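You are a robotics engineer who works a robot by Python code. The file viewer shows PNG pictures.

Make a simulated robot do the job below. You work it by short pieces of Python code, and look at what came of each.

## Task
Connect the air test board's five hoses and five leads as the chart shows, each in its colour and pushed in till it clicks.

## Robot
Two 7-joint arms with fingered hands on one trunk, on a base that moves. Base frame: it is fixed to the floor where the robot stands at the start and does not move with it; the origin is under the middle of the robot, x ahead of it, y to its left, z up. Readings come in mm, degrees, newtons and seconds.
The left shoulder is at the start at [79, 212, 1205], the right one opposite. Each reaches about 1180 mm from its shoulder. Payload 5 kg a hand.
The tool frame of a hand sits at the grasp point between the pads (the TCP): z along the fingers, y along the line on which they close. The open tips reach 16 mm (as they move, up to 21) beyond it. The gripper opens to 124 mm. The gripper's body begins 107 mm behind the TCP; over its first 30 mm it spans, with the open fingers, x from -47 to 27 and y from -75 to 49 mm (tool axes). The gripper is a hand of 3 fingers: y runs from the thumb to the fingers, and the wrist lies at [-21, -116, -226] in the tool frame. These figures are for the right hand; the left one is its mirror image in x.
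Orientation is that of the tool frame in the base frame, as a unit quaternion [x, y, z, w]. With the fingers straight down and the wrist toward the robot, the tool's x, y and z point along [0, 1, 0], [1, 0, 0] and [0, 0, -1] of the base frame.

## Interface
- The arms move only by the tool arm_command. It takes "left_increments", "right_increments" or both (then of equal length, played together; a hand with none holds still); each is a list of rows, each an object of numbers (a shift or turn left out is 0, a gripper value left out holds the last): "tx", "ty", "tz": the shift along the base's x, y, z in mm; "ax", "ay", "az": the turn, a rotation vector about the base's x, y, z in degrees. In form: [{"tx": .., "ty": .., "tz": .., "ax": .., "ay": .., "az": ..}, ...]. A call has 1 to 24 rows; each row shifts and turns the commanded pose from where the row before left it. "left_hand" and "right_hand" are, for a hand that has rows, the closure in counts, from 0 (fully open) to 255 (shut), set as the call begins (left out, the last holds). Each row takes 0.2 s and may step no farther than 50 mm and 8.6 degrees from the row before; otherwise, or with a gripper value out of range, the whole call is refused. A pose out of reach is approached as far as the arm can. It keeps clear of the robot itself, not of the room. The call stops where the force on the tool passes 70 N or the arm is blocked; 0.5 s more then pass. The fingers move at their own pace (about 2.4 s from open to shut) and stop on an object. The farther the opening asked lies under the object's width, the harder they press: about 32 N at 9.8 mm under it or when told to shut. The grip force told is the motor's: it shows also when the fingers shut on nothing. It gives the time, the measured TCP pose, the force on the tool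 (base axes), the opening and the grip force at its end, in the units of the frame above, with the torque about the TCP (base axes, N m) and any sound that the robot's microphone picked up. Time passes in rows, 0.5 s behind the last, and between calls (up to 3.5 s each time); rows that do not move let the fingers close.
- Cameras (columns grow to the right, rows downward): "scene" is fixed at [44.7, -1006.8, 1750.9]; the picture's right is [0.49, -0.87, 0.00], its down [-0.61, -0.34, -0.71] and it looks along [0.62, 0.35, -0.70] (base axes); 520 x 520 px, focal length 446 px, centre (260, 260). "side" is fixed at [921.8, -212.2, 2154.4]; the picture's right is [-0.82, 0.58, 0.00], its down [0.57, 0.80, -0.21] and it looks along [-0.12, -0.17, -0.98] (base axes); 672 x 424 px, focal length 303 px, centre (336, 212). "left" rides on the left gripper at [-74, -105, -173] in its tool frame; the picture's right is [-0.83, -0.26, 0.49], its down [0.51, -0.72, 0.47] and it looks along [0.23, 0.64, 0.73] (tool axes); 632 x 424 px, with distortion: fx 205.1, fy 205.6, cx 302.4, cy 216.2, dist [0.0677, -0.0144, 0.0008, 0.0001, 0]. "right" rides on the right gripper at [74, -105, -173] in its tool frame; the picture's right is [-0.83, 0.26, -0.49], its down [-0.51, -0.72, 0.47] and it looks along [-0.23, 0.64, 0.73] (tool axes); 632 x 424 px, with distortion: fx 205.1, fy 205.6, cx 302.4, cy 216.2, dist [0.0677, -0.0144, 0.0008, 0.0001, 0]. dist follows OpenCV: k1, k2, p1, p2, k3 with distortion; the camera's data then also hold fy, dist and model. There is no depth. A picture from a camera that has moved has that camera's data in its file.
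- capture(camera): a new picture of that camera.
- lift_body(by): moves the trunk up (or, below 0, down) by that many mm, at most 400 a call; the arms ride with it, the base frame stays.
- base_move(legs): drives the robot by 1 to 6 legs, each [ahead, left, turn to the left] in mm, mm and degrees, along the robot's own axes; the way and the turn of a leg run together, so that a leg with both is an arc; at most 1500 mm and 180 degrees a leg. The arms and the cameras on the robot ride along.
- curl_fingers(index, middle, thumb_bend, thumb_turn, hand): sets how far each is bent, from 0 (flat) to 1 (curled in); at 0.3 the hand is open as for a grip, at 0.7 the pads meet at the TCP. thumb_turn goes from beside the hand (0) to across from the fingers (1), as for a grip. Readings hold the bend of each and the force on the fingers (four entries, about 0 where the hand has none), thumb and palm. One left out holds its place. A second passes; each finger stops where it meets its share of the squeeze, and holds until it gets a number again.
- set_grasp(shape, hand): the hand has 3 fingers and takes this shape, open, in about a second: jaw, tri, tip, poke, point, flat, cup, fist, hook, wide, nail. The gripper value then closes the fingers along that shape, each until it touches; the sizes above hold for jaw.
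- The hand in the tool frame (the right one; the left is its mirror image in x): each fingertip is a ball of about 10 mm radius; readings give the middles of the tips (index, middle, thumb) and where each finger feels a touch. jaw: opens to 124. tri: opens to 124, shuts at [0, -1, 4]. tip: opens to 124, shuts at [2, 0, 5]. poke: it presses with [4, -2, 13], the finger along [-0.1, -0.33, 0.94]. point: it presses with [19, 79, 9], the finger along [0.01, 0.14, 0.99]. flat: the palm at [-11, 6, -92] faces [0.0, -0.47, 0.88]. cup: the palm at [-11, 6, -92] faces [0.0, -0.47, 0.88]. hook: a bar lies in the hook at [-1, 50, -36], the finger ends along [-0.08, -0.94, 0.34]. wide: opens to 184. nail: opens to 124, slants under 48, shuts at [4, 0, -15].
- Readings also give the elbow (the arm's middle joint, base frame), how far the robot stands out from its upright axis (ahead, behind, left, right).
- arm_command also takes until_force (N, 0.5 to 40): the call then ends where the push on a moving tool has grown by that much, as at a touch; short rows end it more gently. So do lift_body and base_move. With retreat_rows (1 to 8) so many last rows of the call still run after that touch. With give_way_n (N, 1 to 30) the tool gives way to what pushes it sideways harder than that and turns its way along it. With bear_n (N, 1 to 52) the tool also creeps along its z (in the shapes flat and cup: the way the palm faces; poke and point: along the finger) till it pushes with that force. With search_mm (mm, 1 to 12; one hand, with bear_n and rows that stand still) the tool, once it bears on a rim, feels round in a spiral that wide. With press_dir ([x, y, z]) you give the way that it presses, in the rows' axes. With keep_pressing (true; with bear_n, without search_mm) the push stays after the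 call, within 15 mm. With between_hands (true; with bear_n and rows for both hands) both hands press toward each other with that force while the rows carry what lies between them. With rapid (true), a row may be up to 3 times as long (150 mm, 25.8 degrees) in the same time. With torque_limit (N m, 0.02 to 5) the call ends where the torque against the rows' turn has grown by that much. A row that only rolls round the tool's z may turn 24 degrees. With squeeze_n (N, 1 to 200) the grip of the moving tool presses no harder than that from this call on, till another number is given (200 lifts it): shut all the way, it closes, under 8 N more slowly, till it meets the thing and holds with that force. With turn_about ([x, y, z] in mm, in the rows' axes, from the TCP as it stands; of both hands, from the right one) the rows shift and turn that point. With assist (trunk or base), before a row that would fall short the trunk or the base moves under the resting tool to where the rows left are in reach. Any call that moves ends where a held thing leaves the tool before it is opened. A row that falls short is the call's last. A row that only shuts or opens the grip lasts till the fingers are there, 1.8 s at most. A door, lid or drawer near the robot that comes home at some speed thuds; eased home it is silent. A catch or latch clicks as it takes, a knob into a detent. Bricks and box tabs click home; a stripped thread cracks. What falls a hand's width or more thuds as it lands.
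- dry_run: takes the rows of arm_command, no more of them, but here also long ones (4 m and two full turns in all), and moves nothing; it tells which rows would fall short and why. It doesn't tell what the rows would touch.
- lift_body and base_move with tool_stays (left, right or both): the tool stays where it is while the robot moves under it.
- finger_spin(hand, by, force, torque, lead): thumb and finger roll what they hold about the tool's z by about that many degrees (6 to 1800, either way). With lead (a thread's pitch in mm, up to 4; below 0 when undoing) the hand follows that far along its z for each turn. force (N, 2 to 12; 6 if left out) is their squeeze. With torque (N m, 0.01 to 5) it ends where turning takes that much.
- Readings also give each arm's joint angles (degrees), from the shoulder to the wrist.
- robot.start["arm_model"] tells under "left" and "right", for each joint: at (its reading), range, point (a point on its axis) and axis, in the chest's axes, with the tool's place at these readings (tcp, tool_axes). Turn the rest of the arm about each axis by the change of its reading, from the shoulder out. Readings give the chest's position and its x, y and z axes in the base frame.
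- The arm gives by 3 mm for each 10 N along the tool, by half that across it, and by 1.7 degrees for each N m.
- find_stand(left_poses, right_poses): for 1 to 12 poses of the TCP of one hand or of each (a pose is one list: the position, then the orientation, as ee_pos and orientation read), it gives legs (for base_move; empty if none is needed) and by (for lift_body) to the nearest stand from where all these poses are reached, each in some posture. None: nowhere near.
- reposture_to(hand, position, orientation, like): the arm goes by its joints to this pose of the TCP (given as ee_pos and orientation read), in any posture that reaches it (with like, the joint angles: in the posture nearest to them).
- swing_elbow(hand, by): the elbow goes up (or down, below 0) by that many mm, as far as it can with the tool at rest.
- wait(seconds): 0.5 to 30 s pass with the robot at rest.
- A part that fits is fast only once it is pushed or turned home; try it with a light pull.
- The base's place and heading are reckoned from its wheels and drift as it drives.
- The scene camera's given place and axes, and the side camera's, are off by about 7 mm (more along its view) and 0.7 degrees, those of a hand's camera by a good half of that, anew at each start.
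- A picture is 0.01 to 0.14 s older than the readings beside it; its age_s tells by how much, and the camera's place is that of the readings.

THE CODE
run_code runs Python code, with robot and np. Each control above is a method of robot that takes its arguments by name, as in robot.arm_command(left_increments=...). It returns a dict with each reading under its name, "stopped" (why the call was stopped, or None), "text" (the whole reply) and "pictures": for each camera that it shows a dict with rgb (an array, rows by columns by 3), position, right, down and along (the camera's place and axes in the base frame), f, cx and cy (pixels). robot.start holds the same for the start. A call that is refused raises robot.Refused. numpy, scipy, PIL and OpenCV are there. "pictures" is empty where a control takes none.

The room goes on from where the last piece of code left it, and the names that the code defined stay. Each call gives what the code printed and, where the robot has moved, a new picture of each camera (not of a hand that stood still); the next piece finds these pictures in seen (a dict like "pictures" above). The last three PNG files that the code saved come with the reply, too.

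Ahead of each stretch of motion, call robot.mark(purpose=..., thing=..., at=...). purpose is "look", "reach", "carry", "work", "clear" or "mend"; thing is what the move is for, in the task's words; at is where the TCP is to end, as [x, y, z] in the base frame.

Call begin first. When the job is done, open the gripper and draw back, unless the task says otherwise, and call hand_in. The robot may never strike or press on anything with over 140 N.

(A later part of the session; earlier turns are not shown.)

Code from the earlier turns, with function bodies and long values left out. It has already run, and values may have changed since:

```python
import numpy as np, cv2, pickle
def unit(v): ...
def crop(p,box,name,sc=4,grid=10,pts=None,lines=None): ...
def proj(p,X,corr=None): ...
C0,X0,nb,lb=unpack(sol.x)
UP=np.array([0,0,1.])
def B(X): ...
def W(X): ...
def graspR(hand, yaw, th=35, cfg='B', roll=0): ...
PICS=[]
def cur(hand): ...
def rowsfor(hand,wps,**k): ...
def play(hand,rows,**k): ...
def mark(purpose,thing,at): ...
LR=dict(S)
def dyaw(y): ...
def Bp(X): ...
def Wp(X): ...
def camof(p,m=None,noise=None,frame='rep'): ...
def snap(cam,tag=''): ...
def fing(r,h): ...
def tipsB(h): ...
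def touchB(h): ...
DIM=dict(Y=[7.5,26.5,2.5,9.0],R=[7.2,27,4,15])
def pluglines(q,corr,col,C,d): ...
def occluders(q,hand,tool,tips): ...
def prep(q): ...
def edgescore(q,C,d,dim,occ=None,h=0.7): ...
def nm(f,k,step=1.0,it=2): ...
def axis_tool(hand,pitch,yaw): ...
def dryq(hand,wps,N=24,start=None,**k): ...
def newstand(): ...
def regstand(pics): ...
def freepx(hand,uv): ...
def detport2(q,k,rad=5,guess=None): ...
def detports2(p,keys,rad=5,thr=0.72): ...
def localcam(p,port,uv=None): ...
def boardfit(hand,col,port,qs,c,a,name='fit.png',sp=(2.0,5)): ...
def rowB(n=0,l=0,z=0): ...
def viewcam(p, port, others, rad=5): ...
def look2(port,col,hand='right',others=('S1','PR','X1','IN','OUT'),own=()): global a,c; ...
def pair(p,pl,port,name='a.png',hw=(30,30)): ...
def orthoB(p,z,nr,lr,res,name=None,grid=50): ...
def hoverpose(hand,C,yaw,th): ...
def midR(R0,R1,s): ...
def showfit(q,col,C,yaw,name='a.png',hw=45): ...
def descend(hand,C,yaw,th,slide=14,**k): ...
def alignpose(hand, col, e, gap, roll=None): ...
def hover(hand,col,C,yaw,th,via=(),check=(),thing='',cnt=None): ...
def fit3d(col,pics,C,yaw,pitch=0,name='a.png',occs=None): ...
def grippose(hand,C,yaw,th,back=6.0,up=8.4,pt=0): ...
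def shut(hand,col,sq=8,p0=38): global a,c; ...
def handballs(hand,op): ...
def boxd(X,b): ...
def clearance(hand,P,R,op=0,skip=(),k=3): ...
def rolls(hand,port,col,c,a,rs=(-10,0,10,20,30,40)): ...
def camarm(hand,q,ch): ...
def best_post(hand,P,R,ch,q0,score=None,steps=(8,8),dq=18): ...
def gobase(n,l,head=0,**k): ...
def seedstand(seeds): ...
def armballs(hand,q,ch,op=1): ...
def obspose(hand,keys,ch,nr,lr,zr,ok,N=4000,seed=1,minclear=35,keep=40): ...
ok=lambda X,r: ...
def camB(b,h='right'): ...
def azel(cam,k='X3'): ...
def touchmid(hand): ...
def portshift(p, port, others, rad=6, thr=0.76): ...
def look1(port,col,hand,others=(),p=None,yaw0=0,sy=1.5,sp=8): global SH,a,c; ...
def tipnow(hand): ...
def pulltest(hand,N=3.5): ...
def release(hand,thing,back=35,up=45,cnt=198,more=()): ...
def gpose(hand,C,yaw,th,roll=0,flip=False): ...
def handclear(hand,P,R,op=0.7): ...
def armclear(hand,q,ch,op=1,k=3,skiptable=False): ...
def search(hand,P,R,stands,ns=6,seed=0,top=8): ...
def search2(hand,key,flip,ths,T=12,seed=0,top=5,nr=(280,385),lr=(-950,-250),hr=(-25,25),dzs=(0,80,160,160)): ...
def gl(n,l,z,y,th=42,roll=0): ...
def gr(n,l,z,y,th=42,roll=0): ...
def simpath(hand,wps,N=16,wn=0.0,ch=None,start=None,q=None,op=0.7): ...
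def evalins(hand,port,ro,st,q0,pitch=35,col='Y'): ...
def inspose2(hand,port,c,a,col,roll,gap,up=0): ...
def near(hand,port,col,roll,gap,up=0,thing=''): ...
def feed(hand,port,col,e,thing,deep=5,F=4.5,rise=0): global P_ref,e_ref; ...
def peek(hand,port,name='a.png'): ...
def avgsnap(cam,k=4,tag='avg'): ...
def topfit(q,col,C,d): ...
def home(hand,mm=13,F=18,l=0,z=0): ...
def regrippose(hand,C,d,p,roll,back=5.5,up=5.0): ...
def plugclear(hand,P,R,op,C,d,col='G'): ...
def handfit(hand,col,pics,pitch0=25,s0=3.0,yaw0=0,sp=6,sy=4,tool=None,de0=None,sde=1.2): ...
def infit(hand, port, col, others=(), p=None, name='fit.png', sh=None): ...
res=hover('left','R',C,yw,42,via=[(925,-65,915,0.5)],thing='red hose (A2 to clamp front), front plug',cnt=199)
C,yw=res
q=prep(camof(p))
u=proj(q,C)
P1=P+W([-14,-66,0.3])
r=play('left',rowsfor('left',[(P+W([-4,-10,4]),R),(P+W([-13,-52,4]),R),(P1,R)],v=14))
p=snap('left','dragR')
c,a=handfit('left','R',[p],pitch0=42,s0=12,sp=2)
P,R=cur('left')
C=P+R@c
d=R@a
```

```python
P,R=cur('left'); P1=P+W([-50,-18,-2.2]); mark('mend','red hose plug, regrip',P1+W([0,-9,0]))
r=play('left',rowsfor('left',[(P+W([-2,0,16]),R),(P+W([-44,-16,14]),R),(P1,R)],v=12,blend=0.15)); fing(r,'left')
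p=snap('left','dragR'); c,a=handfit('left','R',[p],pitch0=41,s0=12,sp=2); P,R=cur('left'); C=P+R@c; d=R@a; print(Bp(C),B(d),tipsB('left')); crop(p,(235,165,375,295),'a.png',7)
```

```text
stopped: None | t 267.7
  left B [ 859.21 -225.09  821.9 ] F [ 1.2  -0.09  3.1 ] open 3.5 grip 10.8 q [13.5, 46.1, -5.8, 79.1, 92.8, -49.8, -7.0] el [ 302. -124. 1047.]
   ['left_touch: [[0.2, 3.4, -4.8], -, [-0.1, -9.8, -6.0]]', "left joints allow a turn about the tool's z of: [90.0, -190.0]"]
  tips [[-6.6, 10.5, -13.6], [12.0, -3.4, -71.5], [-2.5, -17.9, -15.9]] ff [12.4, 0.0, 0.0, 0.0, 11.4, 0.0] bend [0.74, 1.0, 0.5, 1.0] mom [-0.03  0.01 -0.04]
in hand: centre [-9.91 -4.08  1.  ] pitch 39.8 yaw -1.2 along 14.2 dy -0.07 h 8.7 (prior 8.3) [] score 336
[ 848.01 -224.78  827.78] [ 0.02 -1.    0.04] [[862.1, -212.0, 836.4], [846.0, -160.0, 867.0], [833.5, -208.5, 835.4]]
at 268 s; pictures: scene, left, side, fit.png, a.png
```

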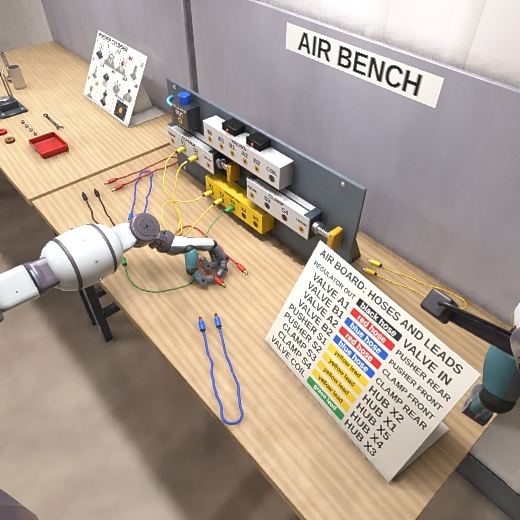

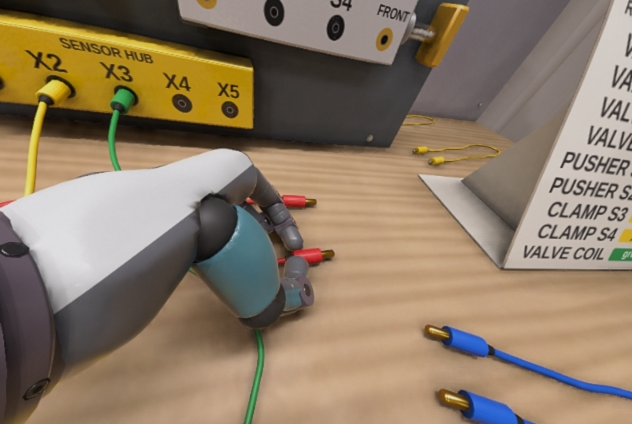

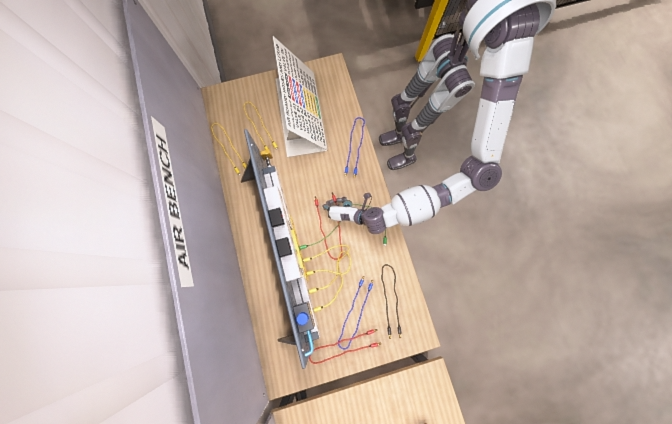

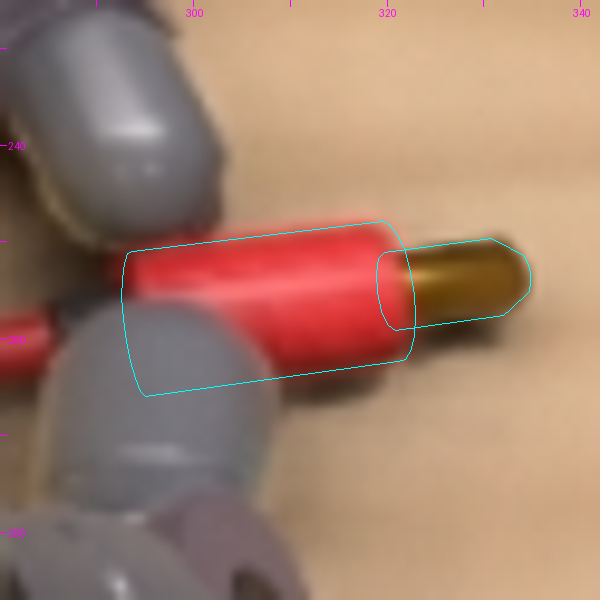

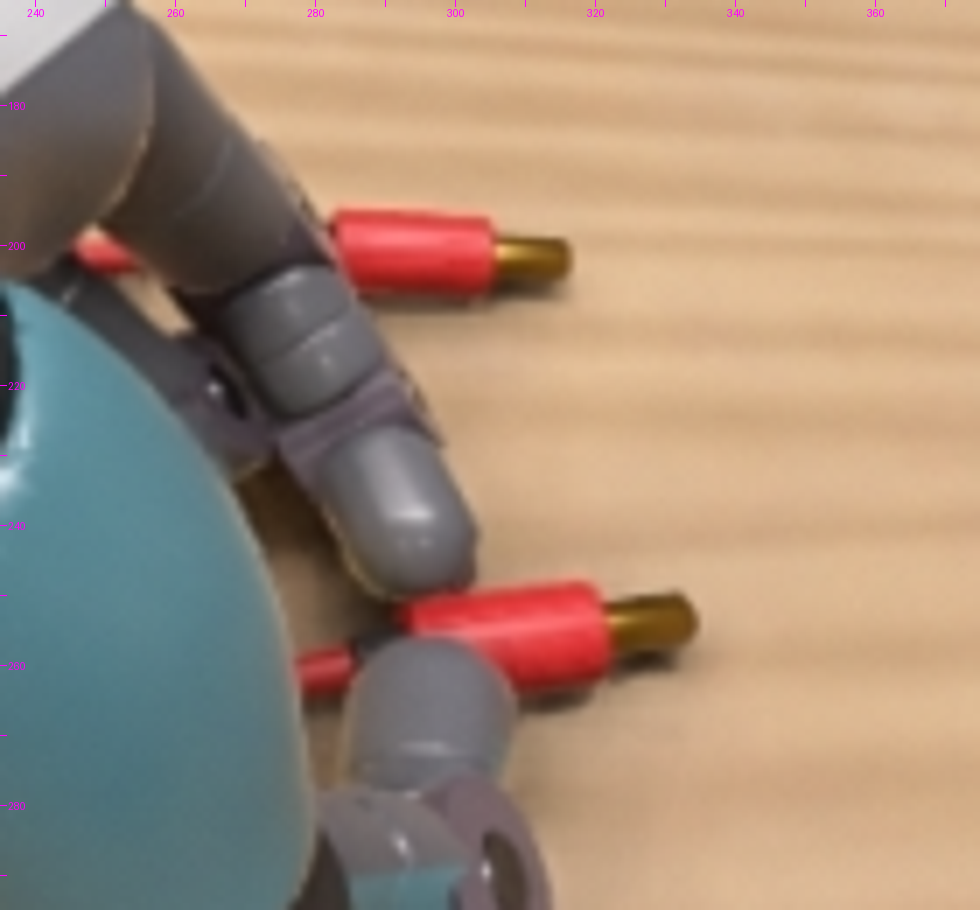

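```python
r=play('left',[rowB(0),rowB(0,-2,0),rowB(0,-4.5,-0.9),rowB(0,-3,-0.9)],left_hand=205); print(tipsB('left'))
shut('left','R',sq=12,p0=42); P,R=cur('left'); print(Bp(P+R@c),B(R@a))
```

```text
stopped: None | t 269.9
  left B [ 857.76 -235.41  818.7 ] F [-0.36  0.4   0.8 ] open 25.7 grip 0.1 q [13.3, 45.7, -6.3, 79.8, 91.9, -49.2, -6.2] el [ 303. -123. 1046.]
   ["left joints allow a turn about the tool's z of: [90.0, -190.0]"]
[[872.9, -219.8, 832.2], [843.4, -180.3, 852.2], [827.0, -218.3, 832.5]]
stopped: None | t 271.8
  left B [ 857.73 -235.63  818.7 ] F [-0.44  0.05 -0.2 ] open 7.2 grip 7.2 q [13.3, 45.7, -6.3, 79.8, 92.0, -49.2, -6.2] el [ 303. -123. 1046.]
   ['left_mean force: [0.15, 0.24, 0.83]', 'left_touch: [[-2.6, 4.9, -13.3], -, [-4.0, -10.4, -11.2]]', 'right_mean force: [0.02, -0.26, 0.17]', "left joints allow a turn about the tool's z of: [90.0, -190.0]"]
  tips [[-5.4, 11.1, -14.9], [13.7, -4.2, -66.2], [-2.9, -18.0, -16.4]] ff [5.6, 0.0, 0.0, 0.1, 5.6, 0.0] bend [0.75, 0.98, 0.5, 1.0] mom [ 0.02 -0.02 -0.04]
  tips [[861.1, -220.8, 833.4], [843.7, -173.1, 859.0], [831.9, -219.1, 832.8]] touch [[854.9, -220.0, 830.4], None, [839.7, -223.1, 829.7]]
in hand: centre [-2.25 -3.34 -9.87] pitch 41.1 yaw 4.3 along 2.4 dy -0.06 h 5.6 (prior 5.4) [] score 131
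[ 846.72 -222.38  827.56] [ 0.12 -0.99  0.01]
at 272 s; pictures: scene, left, side, fit.png
```

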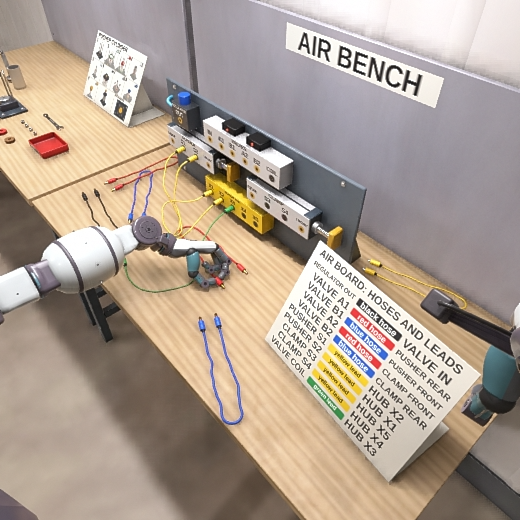

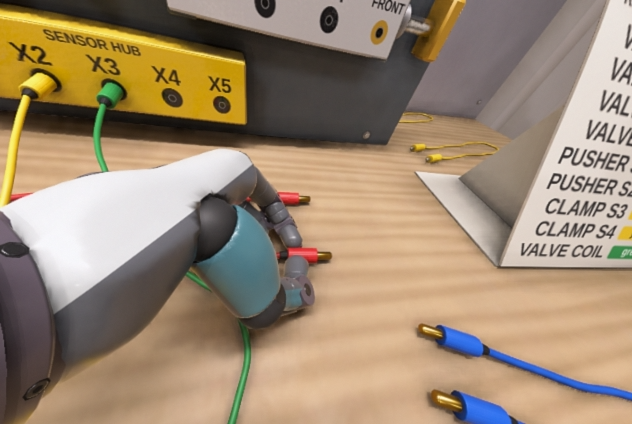

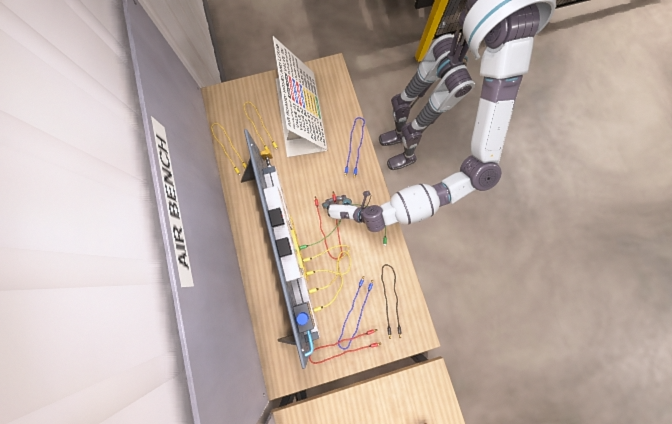

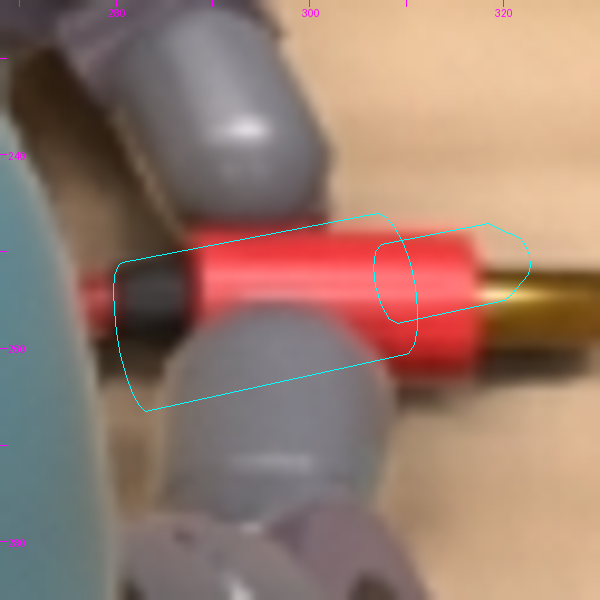

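```python
def handfit(hand,col,pics,pitch0=25,s0=3.0,yaw0=0,sp=6,sy=5,tool=None,de0=None,sde=1.2):
    P,R=tool or cur(hand); tips=LR[hand+'_fingertips']; sx=1 if hand=='right' else -1; mid=(np.array(tips[0])+np.array(tips[2]))/2
    if de0 is None: de0=HH[hand]
    q=prep(camof(pics[0])); oc=occluders(q,hand,(P,R),tips)
    def geo(x):
        a=axis_tool(hand,pitch0+3*x[3],yaw0+3*x[4]); e=unit(np.array([-sx*a[2],0,sx*a[0]])); return mid+a*(s0+2.3+x[0])+np.array([0,x[1],0])+e*(de0+x[2]),a
    def f(x):
        c,a=geo(x); return -edgescore(q,P+R@c,R@a,DIM[col],oc)+3*((x[1]/0.5)**2+(x[2]/sde)**2+(3*x[3]/sp)**2+(3*x[4]/sy)**2)
    st=sorted([np.array([s,0,0,pp,y]) for s in np.arange(-6,10.1,1.5) for y in np.arange(-4,4.1,1)*min(1,sy/4) for pp in ((0,) if sp<4 else (-4,-2,0,2))],key=f)[:4]
    x,v=max(((lambda r_,x0:(r_[0]+x0,r_[1]))(nm(lambda x:f(x+x0),5,0.8,2),x0) for x0 in st),key=lambda t:t[1]); c,a=geo(x)
    u=proj(q,P+R@(c+a*5)); hw=34; crop(q,(int(u[0])-hw,int(u[1])-26,int(u[0])+hw,int(u[1])+26),'fit.png',10,lines=pluglines(q,None,col,P+R@c,R@a))
    print('in hand: centre',c,'pitch %.1f yaw %.1f along %.1f'%(pitch0+3*x[3],yaw0+3*x[4],s0+2.3+x[0]),'dy %.2f h %.1f (prior %.1f)'%(x[1],de0+x[2],de0),'score',round(v))
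    return c,a
HH=dict(left=5.7,right=8.3)
c,a=handfit('left','R',[PICS[-1]],pitch0=42,sp=1.5,sy=8); print(Bp(P+R@c),B(R@a))
```

```text
in hand: centre [-8.5  -4.75 -5.48] pitch 41.1 yaw -8.1 along 10.1 dy 0.12 h 4.8 (prior 5.7) score 319
[ 845.63 -230.02  828.44] [-0.1  -1.    0.01]
at 272 s; pictures: fit.png
```

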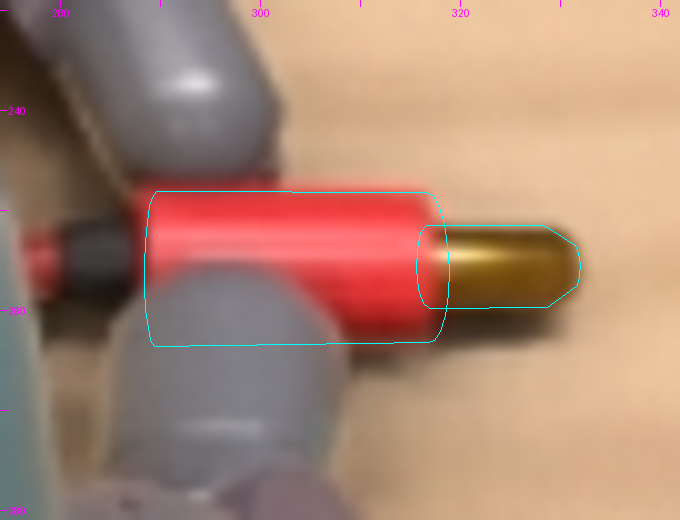

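```python
P,R=cur('left')
wps=[(P+UP*35+W([-4,-14,0]),R),gl(775,-490,930,-102),gl(790,-480,1120,-98,50),gl(790,-280,1320,-88,62),gl(765,-60,1378,-75,70)]
rest=[gl(815,-160,1368,-60,66),gl(860,-245,1250,-42,56),gl(900,-320,1080,-15,42,12),gl(990,-340,985,0,36,20),gl(1040,-340,978,0,36,20)]
t=dryq('left',wps+rest); print(t); o=simpath('left',wps+rest,N=24)
if 'every' in t:
    mark('carry','red hose, drawn out of the pile',wps[1][0])
    r=play('left',rowsfor('left',wps[:2],v=26),squeeze_n=28); fing(r,'left')
    ps=snap('scene','rpull'); pd_=snap('side','rpull'); orthoB(pd_,827,(580,1080),(-600,300),0.8,'b.png')
    c,a=handfit('left','R',[snap('left','rpull')],pitch0=40,s0=7,yaw0=-5,sp=5,sy=5)
```

```text
every row is in reach
  worst ((-15, 'chart', 'wrist'), array([1040., -340.,  978.]), array([  48.,   27.,  -45.,   86.,  -22., -100.,  121.]), np.float64(0.0), array([ 525., -260., 1054.]))
  end ((-15, 'chart', 'wrist'), array([1040., -340.,  978.]), array([  48.,   27.,  -45.,   86.,  -22., -100.,  121.]), np.float64(0.0), array([ 525., -260., 1054.])) max err 0.0
stopped: None | t 275.1
  left B [ 782.34 -498.04  930.8 ] F [-0.44  0.05 -0.4 ] open 4.4 grip 12.1 q [14.1, 45.9, -17.8, 112.1, 72.8, -51.6, 22.9] el [ 304. -128. 1041.]
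   ['left_touch: [[-3.3, 4.0, -10.9], -, [-3.4, -9.1, -11.0]]', "left joints allow a turn about the tool's z of: [190.0, -150.0]"]
  tips [[-6.3, 10.3, -14.2], [13.3, -2.1, -72.0], [-2.5, -17.1, -15.5]] ff [12.1, 0.0, 0.0, 0.0, 11.8, 0.1] bend [0.75, 1.0, 0.5, 1.0] mom [-0.01  0.01  0.04]
in hand: centre [-9.43 -4.69 -6.4 ] pitch 27.4 yaw -9.1 along 8.5 dy 0.04 h 5.2 (prior 5.7) score 488
at 275 s; pictures: scene, left, side, b.png, fit.png
```

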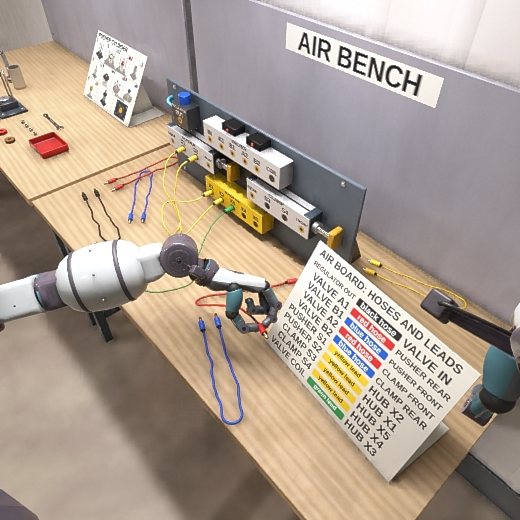

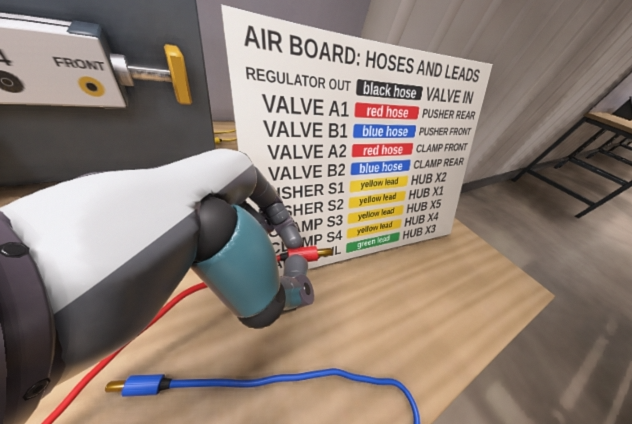

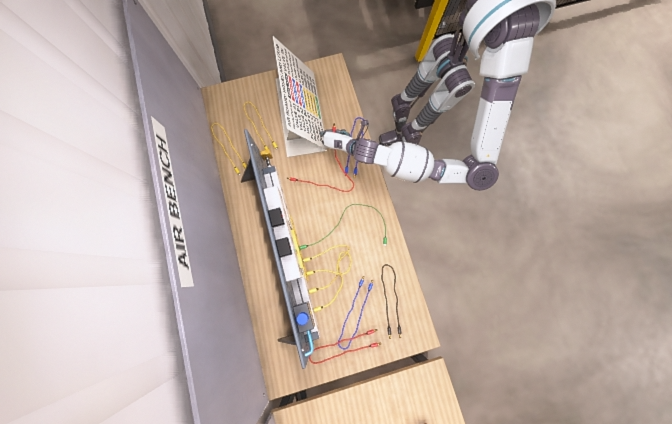

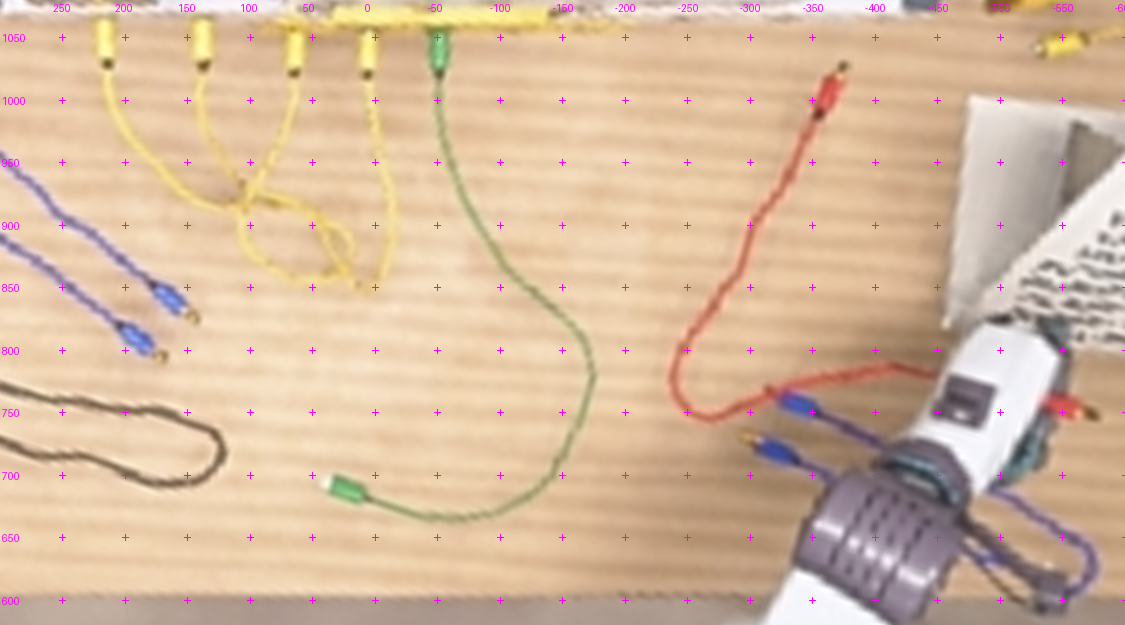

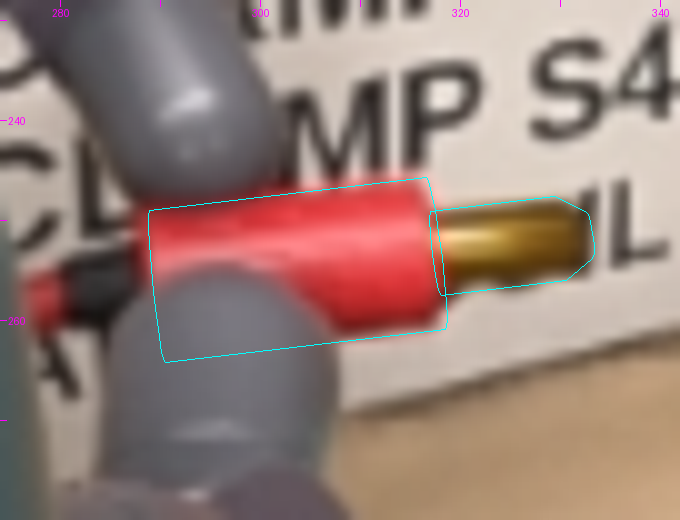

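```python
wps=[gl(800,-470,1120,-98,50),gl(795,-280,1320,-88,62),gl(768,-70,1385,-75,70)]
Pi,Ri=inspose2('left','CF',c,axis_tool('left',24,-9),'R',20,-15,0); print(clearance('left',Pi,Ri,0,k=4),handclear('left',Pi,Ri,0))
t=dryq('left',wps+[gl(815,-160,1368,-60,66),gl(860,-245,1250,-42,56),(Pi+W([-110,15,90]),midR(graspR('left',-42,56),Ri,0.75)),(Pi-nb*45,Ri),(Pi,Ri)]); print(t)
if 'every' in t:
    mark('carry','red hose to clamp front',wps[-1][0])
    r=play('left',rowsfor('left',wps,v=40),squeeze_n=200,left_hand=255); fing(r,'left')
    ps=snap('scene','rtop'); pd_=snap('side','rtop'); orthoB(pd_,827,(580,1080),(-600,300),0.8,'b.png'); crop(ps,(60,140,300,340),'a.png',4)
    c,a=handfit('left','R',[snap('left','rtop')],pitch0=24,s0=7,yaw0=-8,sp=8,sy=5)
```

```text
[(8.1, 'clamp', 'thumb'), (12.3, 'pad2', 'thumb'), (41.8, 'valves', 'index'), (48.3, 'plate', 'cam')] (8, 'clamp', 'thumb')
every row is in reach
stopped: None | t 279.4
  left B [ 774.93  -78.9  1383.8 ] F [ 0.68 -0.39 -0.7 ] open 3.1 grip 14.3 q [13.9, 61.4, 37.9, 93.8, 109.7, -75.3, 38.0] el [ 285.  -32. 1169.]
   ['left_touch: [[-6.8, 5.3, -7.1], -, [-7.1, -8.7, -8.3]]', "left joints allow a turn about the tool's z of: [120.0, -130.0]"]
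  tips [[-8.4, 9.5, -13.3], [13.3, -2.1, -72.0], [-4.3, -15.5, -16.2]] ff [18.3, 0.1, 0.1, 0.0, 17.2, 0.0] bend [0.75, 1.0, 0.5, 1.0] mom [ 0.03 -0.01 -0.03]
in hand: centre [-9.79 -4.92 -8.16] pitch 20.0 yaw -19.4 along 5.8 dy 0.01 h 5.0 (prior 5.7) score -42
at 280 s; pictures: scene, left, side, b.png, a.png, fit.png
```

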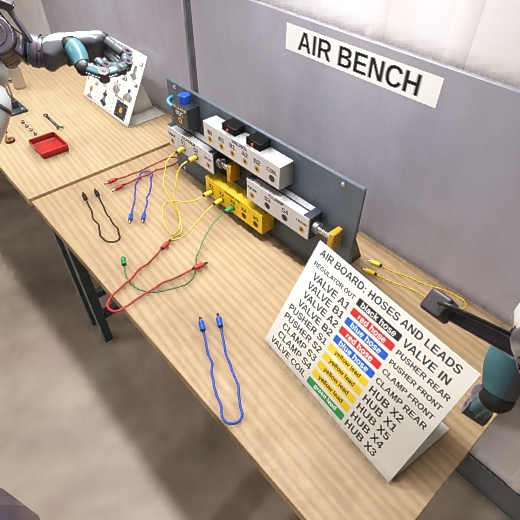

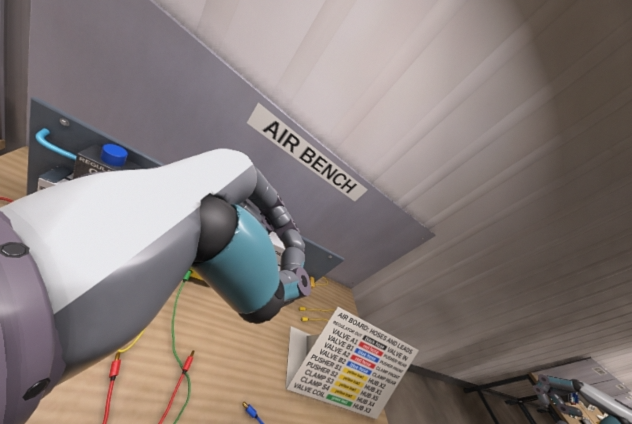

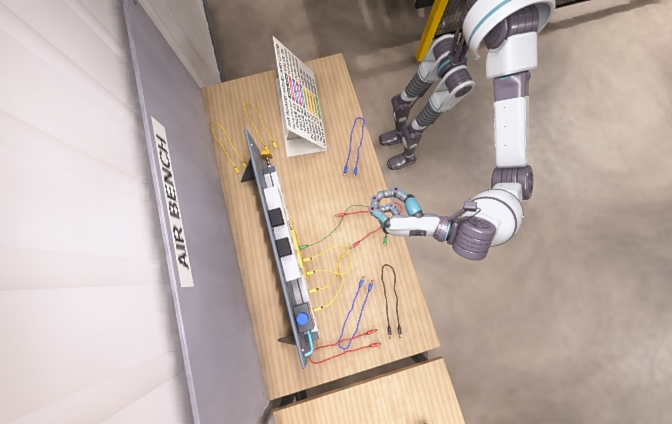

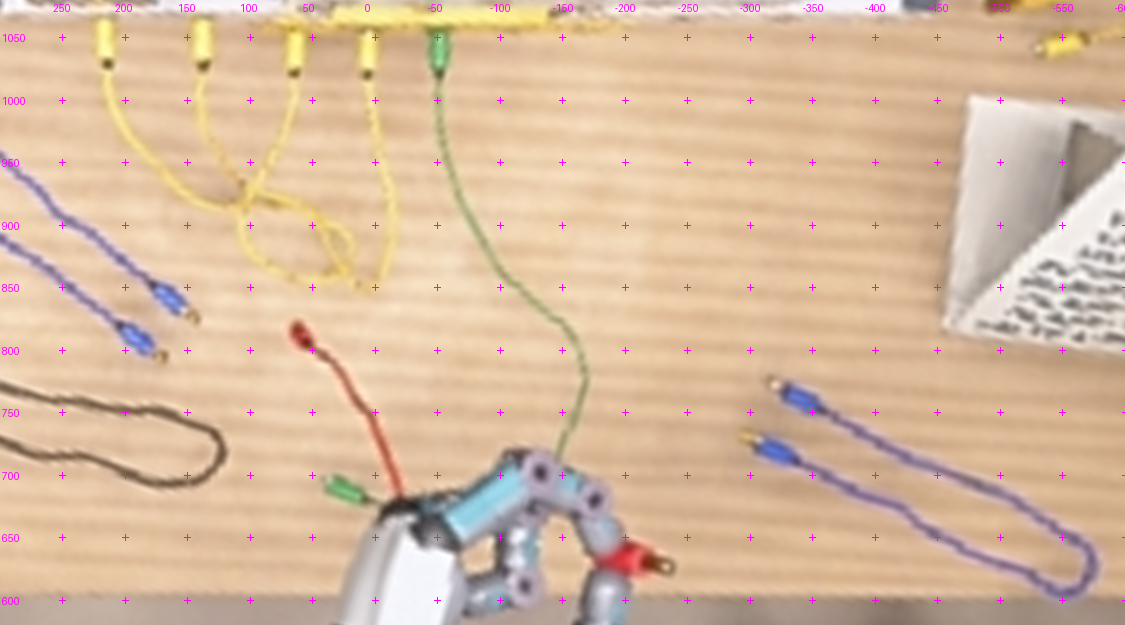

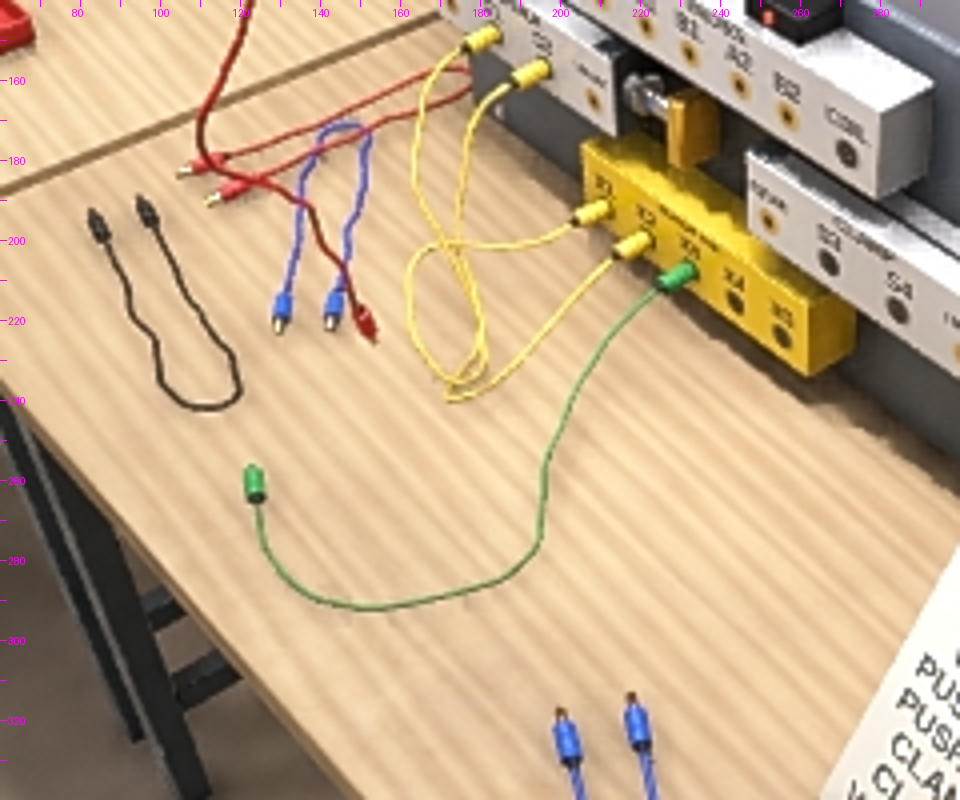

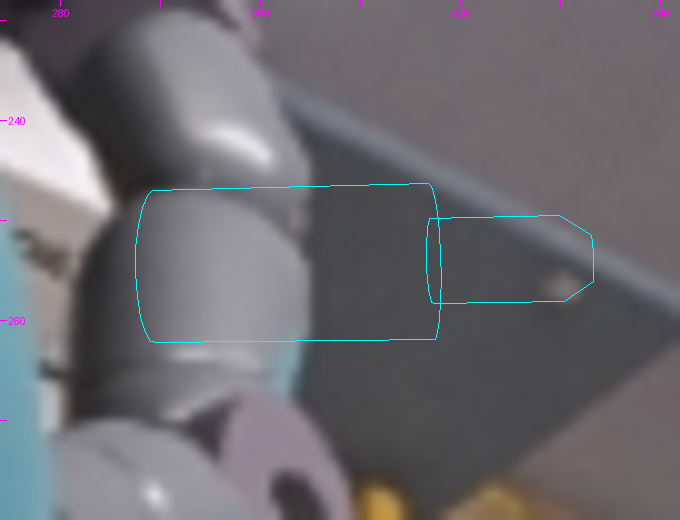

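```python
r=robot.capture(camera='left'); print(r['text'])
ps=avgsnap('scene',3,'fell'); pd_=avgsnap('side',3,'fell'); pl=snap('left','fell'); pr=snap('right','fell')
orthoB(ps,824,(450,1000),(-400,250),0.7,'a.png'); orthoB(pl,824,(450,1000),(-400,250),0.7,'b.png'); crop(ps,(80,210,240,340),'c.png',6)
```

```text
taken
at 280 s; pictures: a.png, b.png, c.png
```

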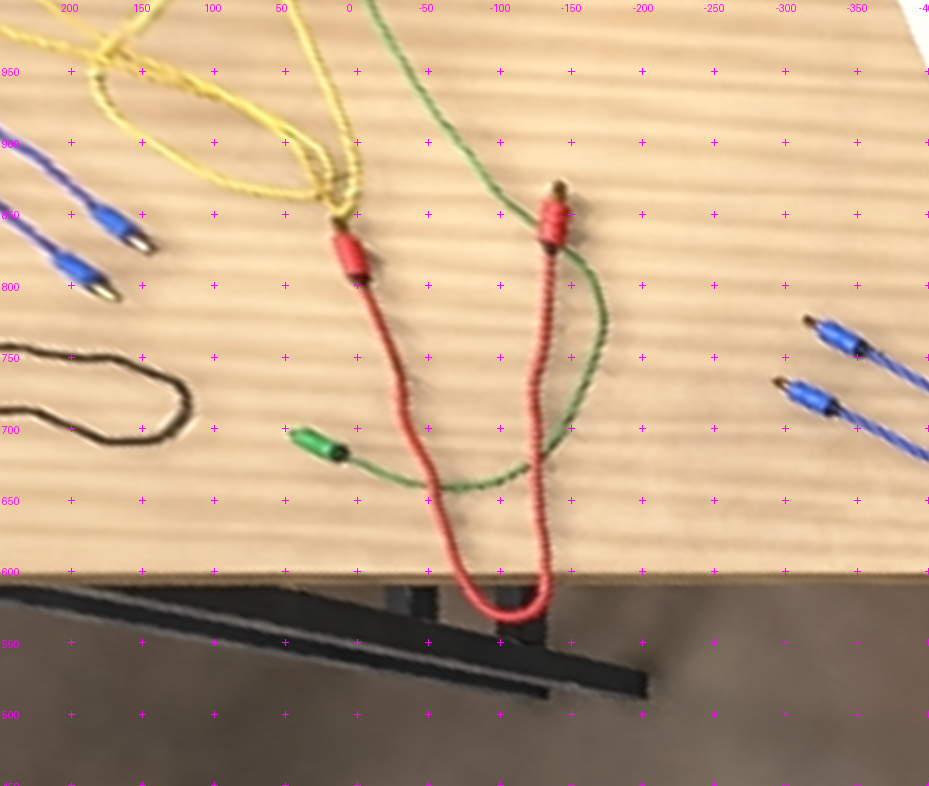

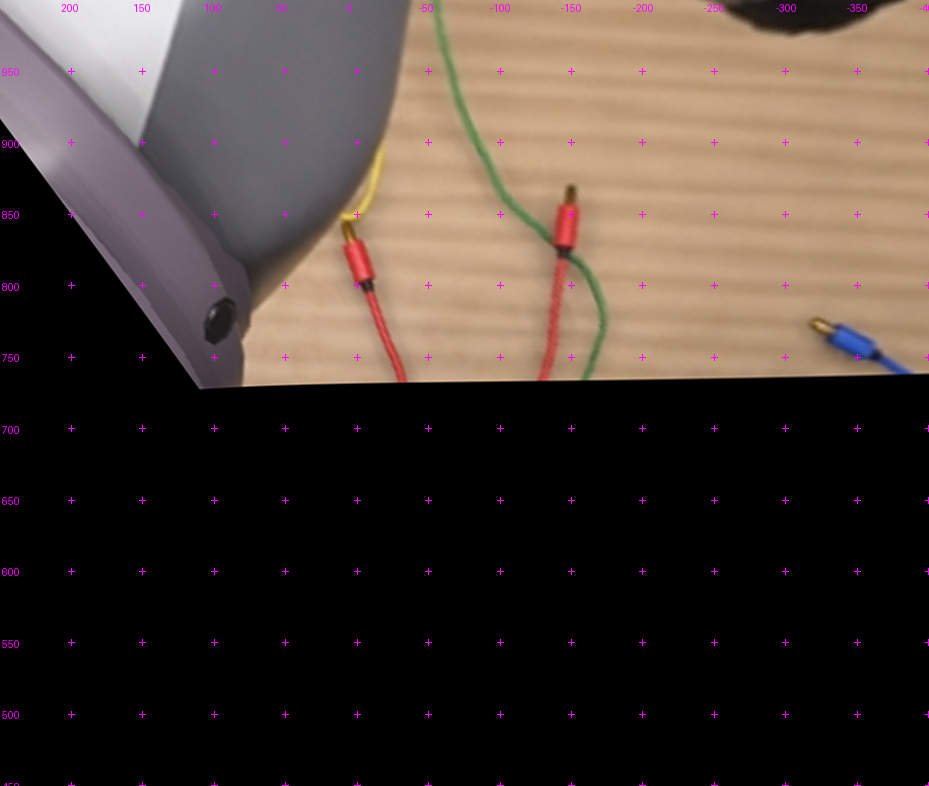

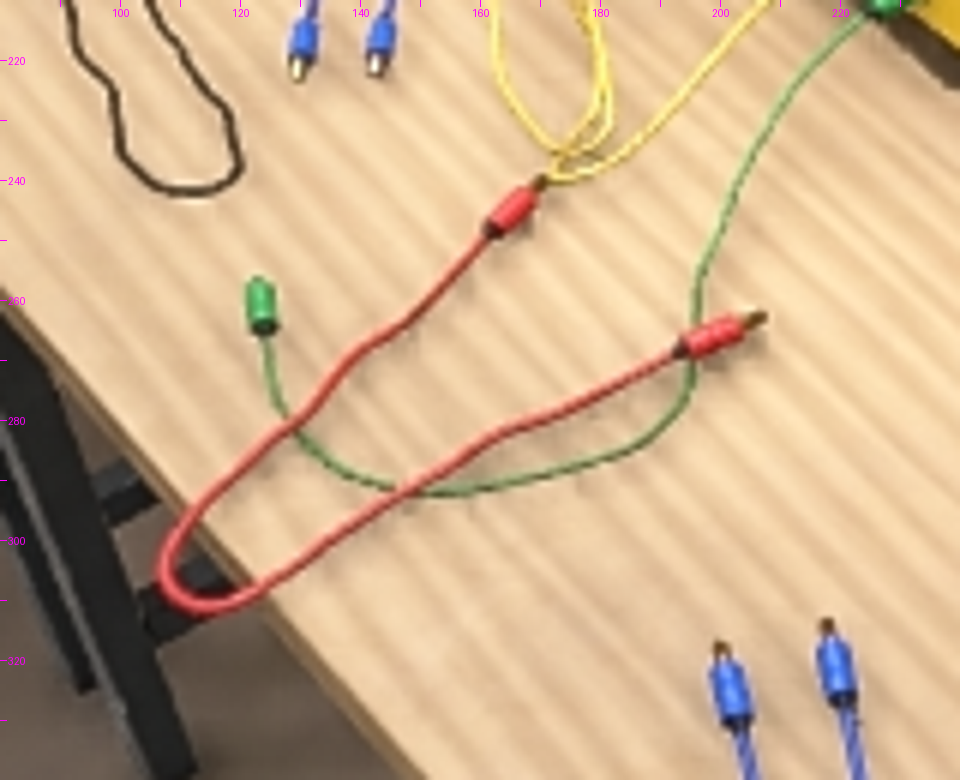

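```python
r=robot.capture(camera='left'); HH['left']=7.5
C=Wp([841,-146,829]); yw=-7
res=hover('left','R',C,yw,44,via=[(775,-120,1150,0.5)],thing='red hose (A2 to clamp front), plug, after it slipped',cnt=197)
p=PICS[-1]; pd_=avgsnap('side',3); C,yw=res
C3,y3,pt3=fit3d('R',[p,ps,pl],C,yw,0,'b.png'); u=proj(camof(p),C); crop(p,(u[0]-70,u[1]-60,u[0]+60,u[1]+70),'c.png',7)
```

```text
every row is in reach
stopped: None | t 283.4
  left B [ 804.48 -147.53  886.1 ] F [-0.1   0.28  0.9 ] open 27.6 grip 0.0 q [-1.2, 17.3, 16.4, 114.1, -9.5, -62.2, 92.8] el [ 198. -314.  921.]
   ["left joints allow a turn about the tool's z of: [340.0, -230.0]"]
plug [ 840.03 -140.83  829.  ] -10.0 288
plug [ 837.88 -142.63  832.54] yaw -9.2 nose down -1.1 [ 1.63  1.15  0.91 -0.12] 680
at 283 s; pictures: scene, left, side, a.png, b.png, c.png
```

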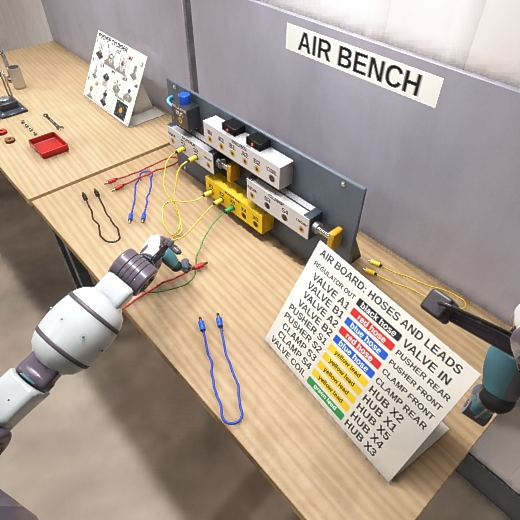

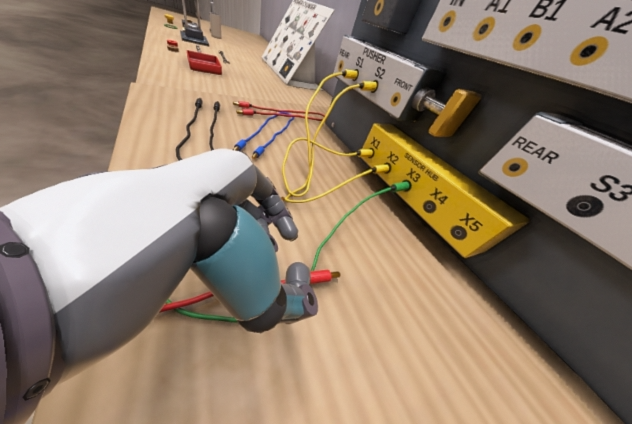

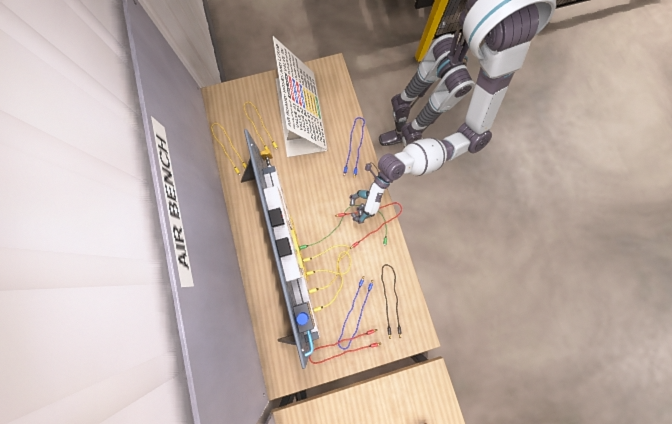

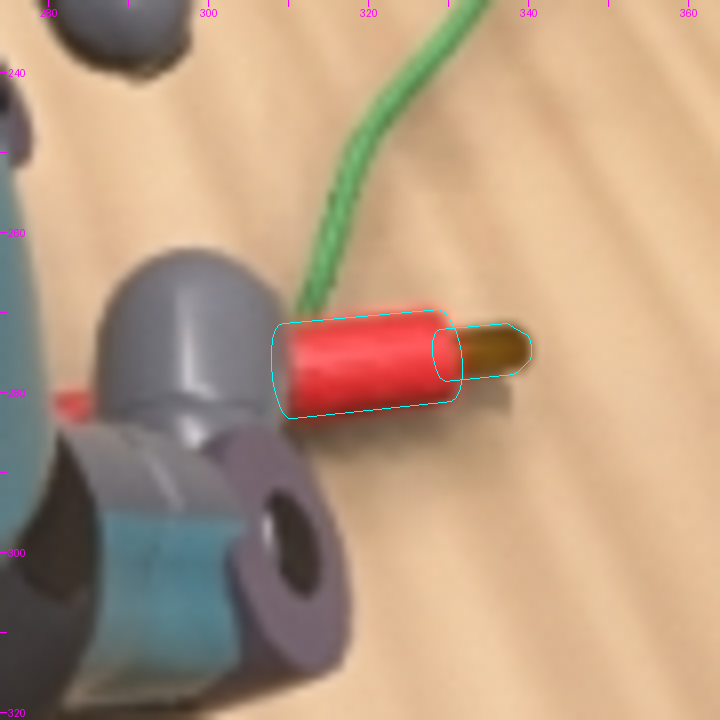

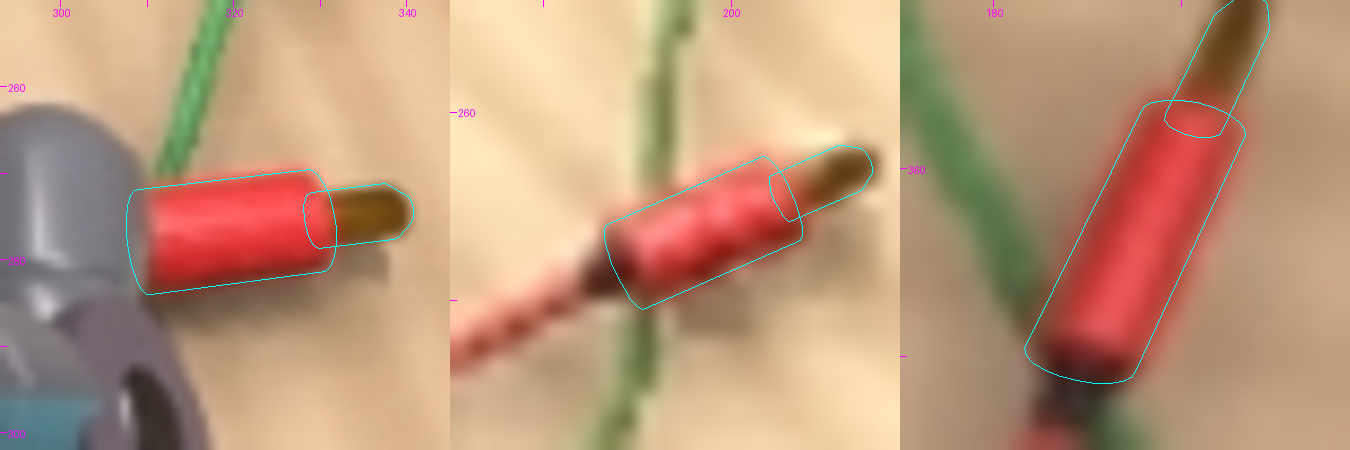

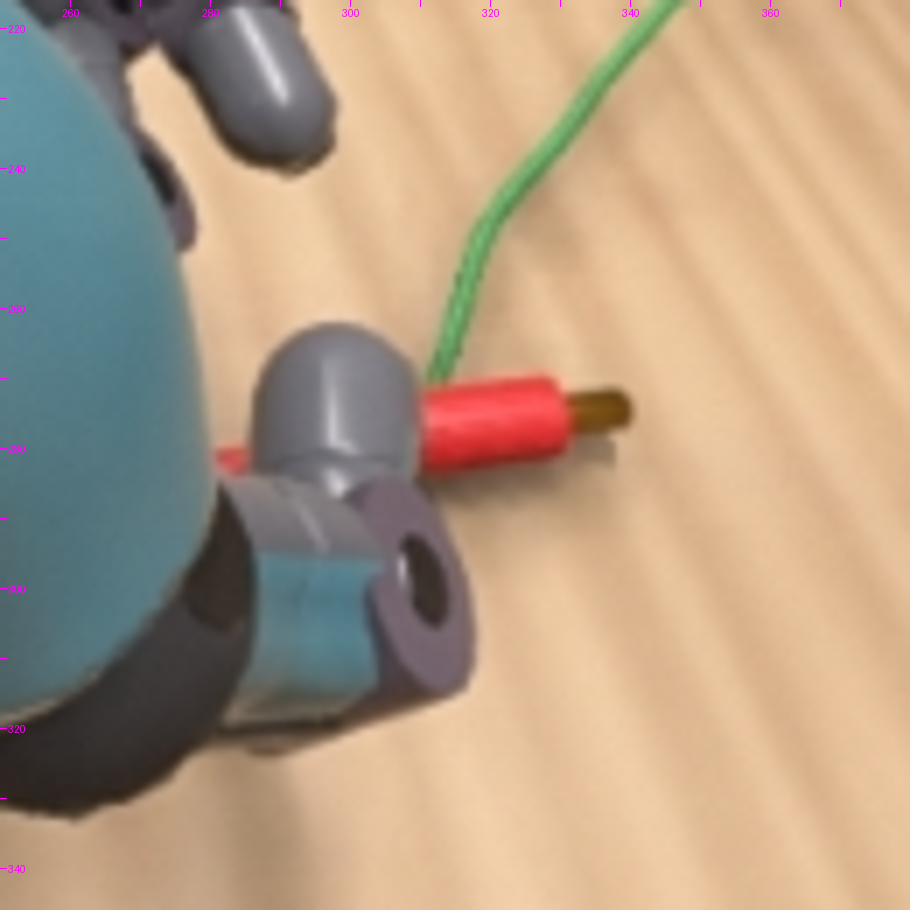

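```python
C=C3+W([0.5,0.5,-0.8]); o=simpath('left',[grippose('left',C,y3,44)],N=3)
Pg,Rg=descend('left',C,y3,44,slide=10,up=6.5,back=4)
if np.linalg.norm(cur('left')[0]-Pg)<3.5: HH['left']=6.8; shut('left','R',sq=11,p0=44); P,R=cur('left'); print(Bp(P+R@c),B(R@a))
```

```text
worst ((47, 'table', 'palm'), array([ 840., -140.,  827.]), array([  3.,  17.,  14., 103., -11., -54.,  94.]), np.float64(0.0), array([ 220., -310.,  920.]))
  end ((47, 'table', 'palm'), array([ 840., -140.,  827.]), array([  3.,  17.,  14., 103., -11., -54.,  94.]), np.float64(0.0), array([ 220., -310.,  920.])) max err 0.0
stopped: None | t 286.8
  left B [ 851.17 -148.31  824.8 ] F [0.48 1.03 0.5 ] open 27.6 grip 0.1 q [3.2, 16.5, 13.6, 102.8, -12.0, -54.4, 93.8] el [ 233. -321.  919.]
   ["left joints allow a turn about the tool's z of: [330.0, -220.0]"]
  off [1.8  0.87 0.12]
stopped: None | t 289.0
  left B [ 851.01 -148.47  825.  ] F [-0.59  0.74  0.2 ] open 5.0 grip 5.5 q [3.2, 16.5, 13.6, 102.8, -12.0, -54.5, 93.8] el [ 233. -321.  919.]
   ['left_mean force: [0.1, -0.12, 0.14]', 'left_touch: [[-0.7, 4.3, -6.1], -, [0.2, -10.5, -9.2]]', 'right_mean force: [0.45, 0.0, -0.18]', "left joints allow a turn about the tool's z of: [330.0, -220.0]"]
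  tips [[-6.5, 11.0, -13.4], [13.1, -3.7, -66.7], [-3.2, -17.5, -16.4]] ff [6.4, 0.1, 0.0, 0.0, 6.3, 0.0] bend [0.74, 0.98, 0.5, 1.0] mom [0.03 0.01 0.01]
  tips [[840.7, -128.4, 839.2], [788.1, -135.2, 864.2], [832.0, -155.9, 839.1]] touch [[840.6, -135.2, 829.9], None, [835.5, -149.4, 831.5]]
in hand: centre [-2.22 -3.6  -7.65] pitch 43.1 yaw -5.1 along 3.1 dy -0.08 h 7.1 (prior 6.8) score 291
[ 839.38 -142.97  832.06] [ 0.97 -0.24  0.01]
at 289 s; pictures: scene, left, side, fit.png
```

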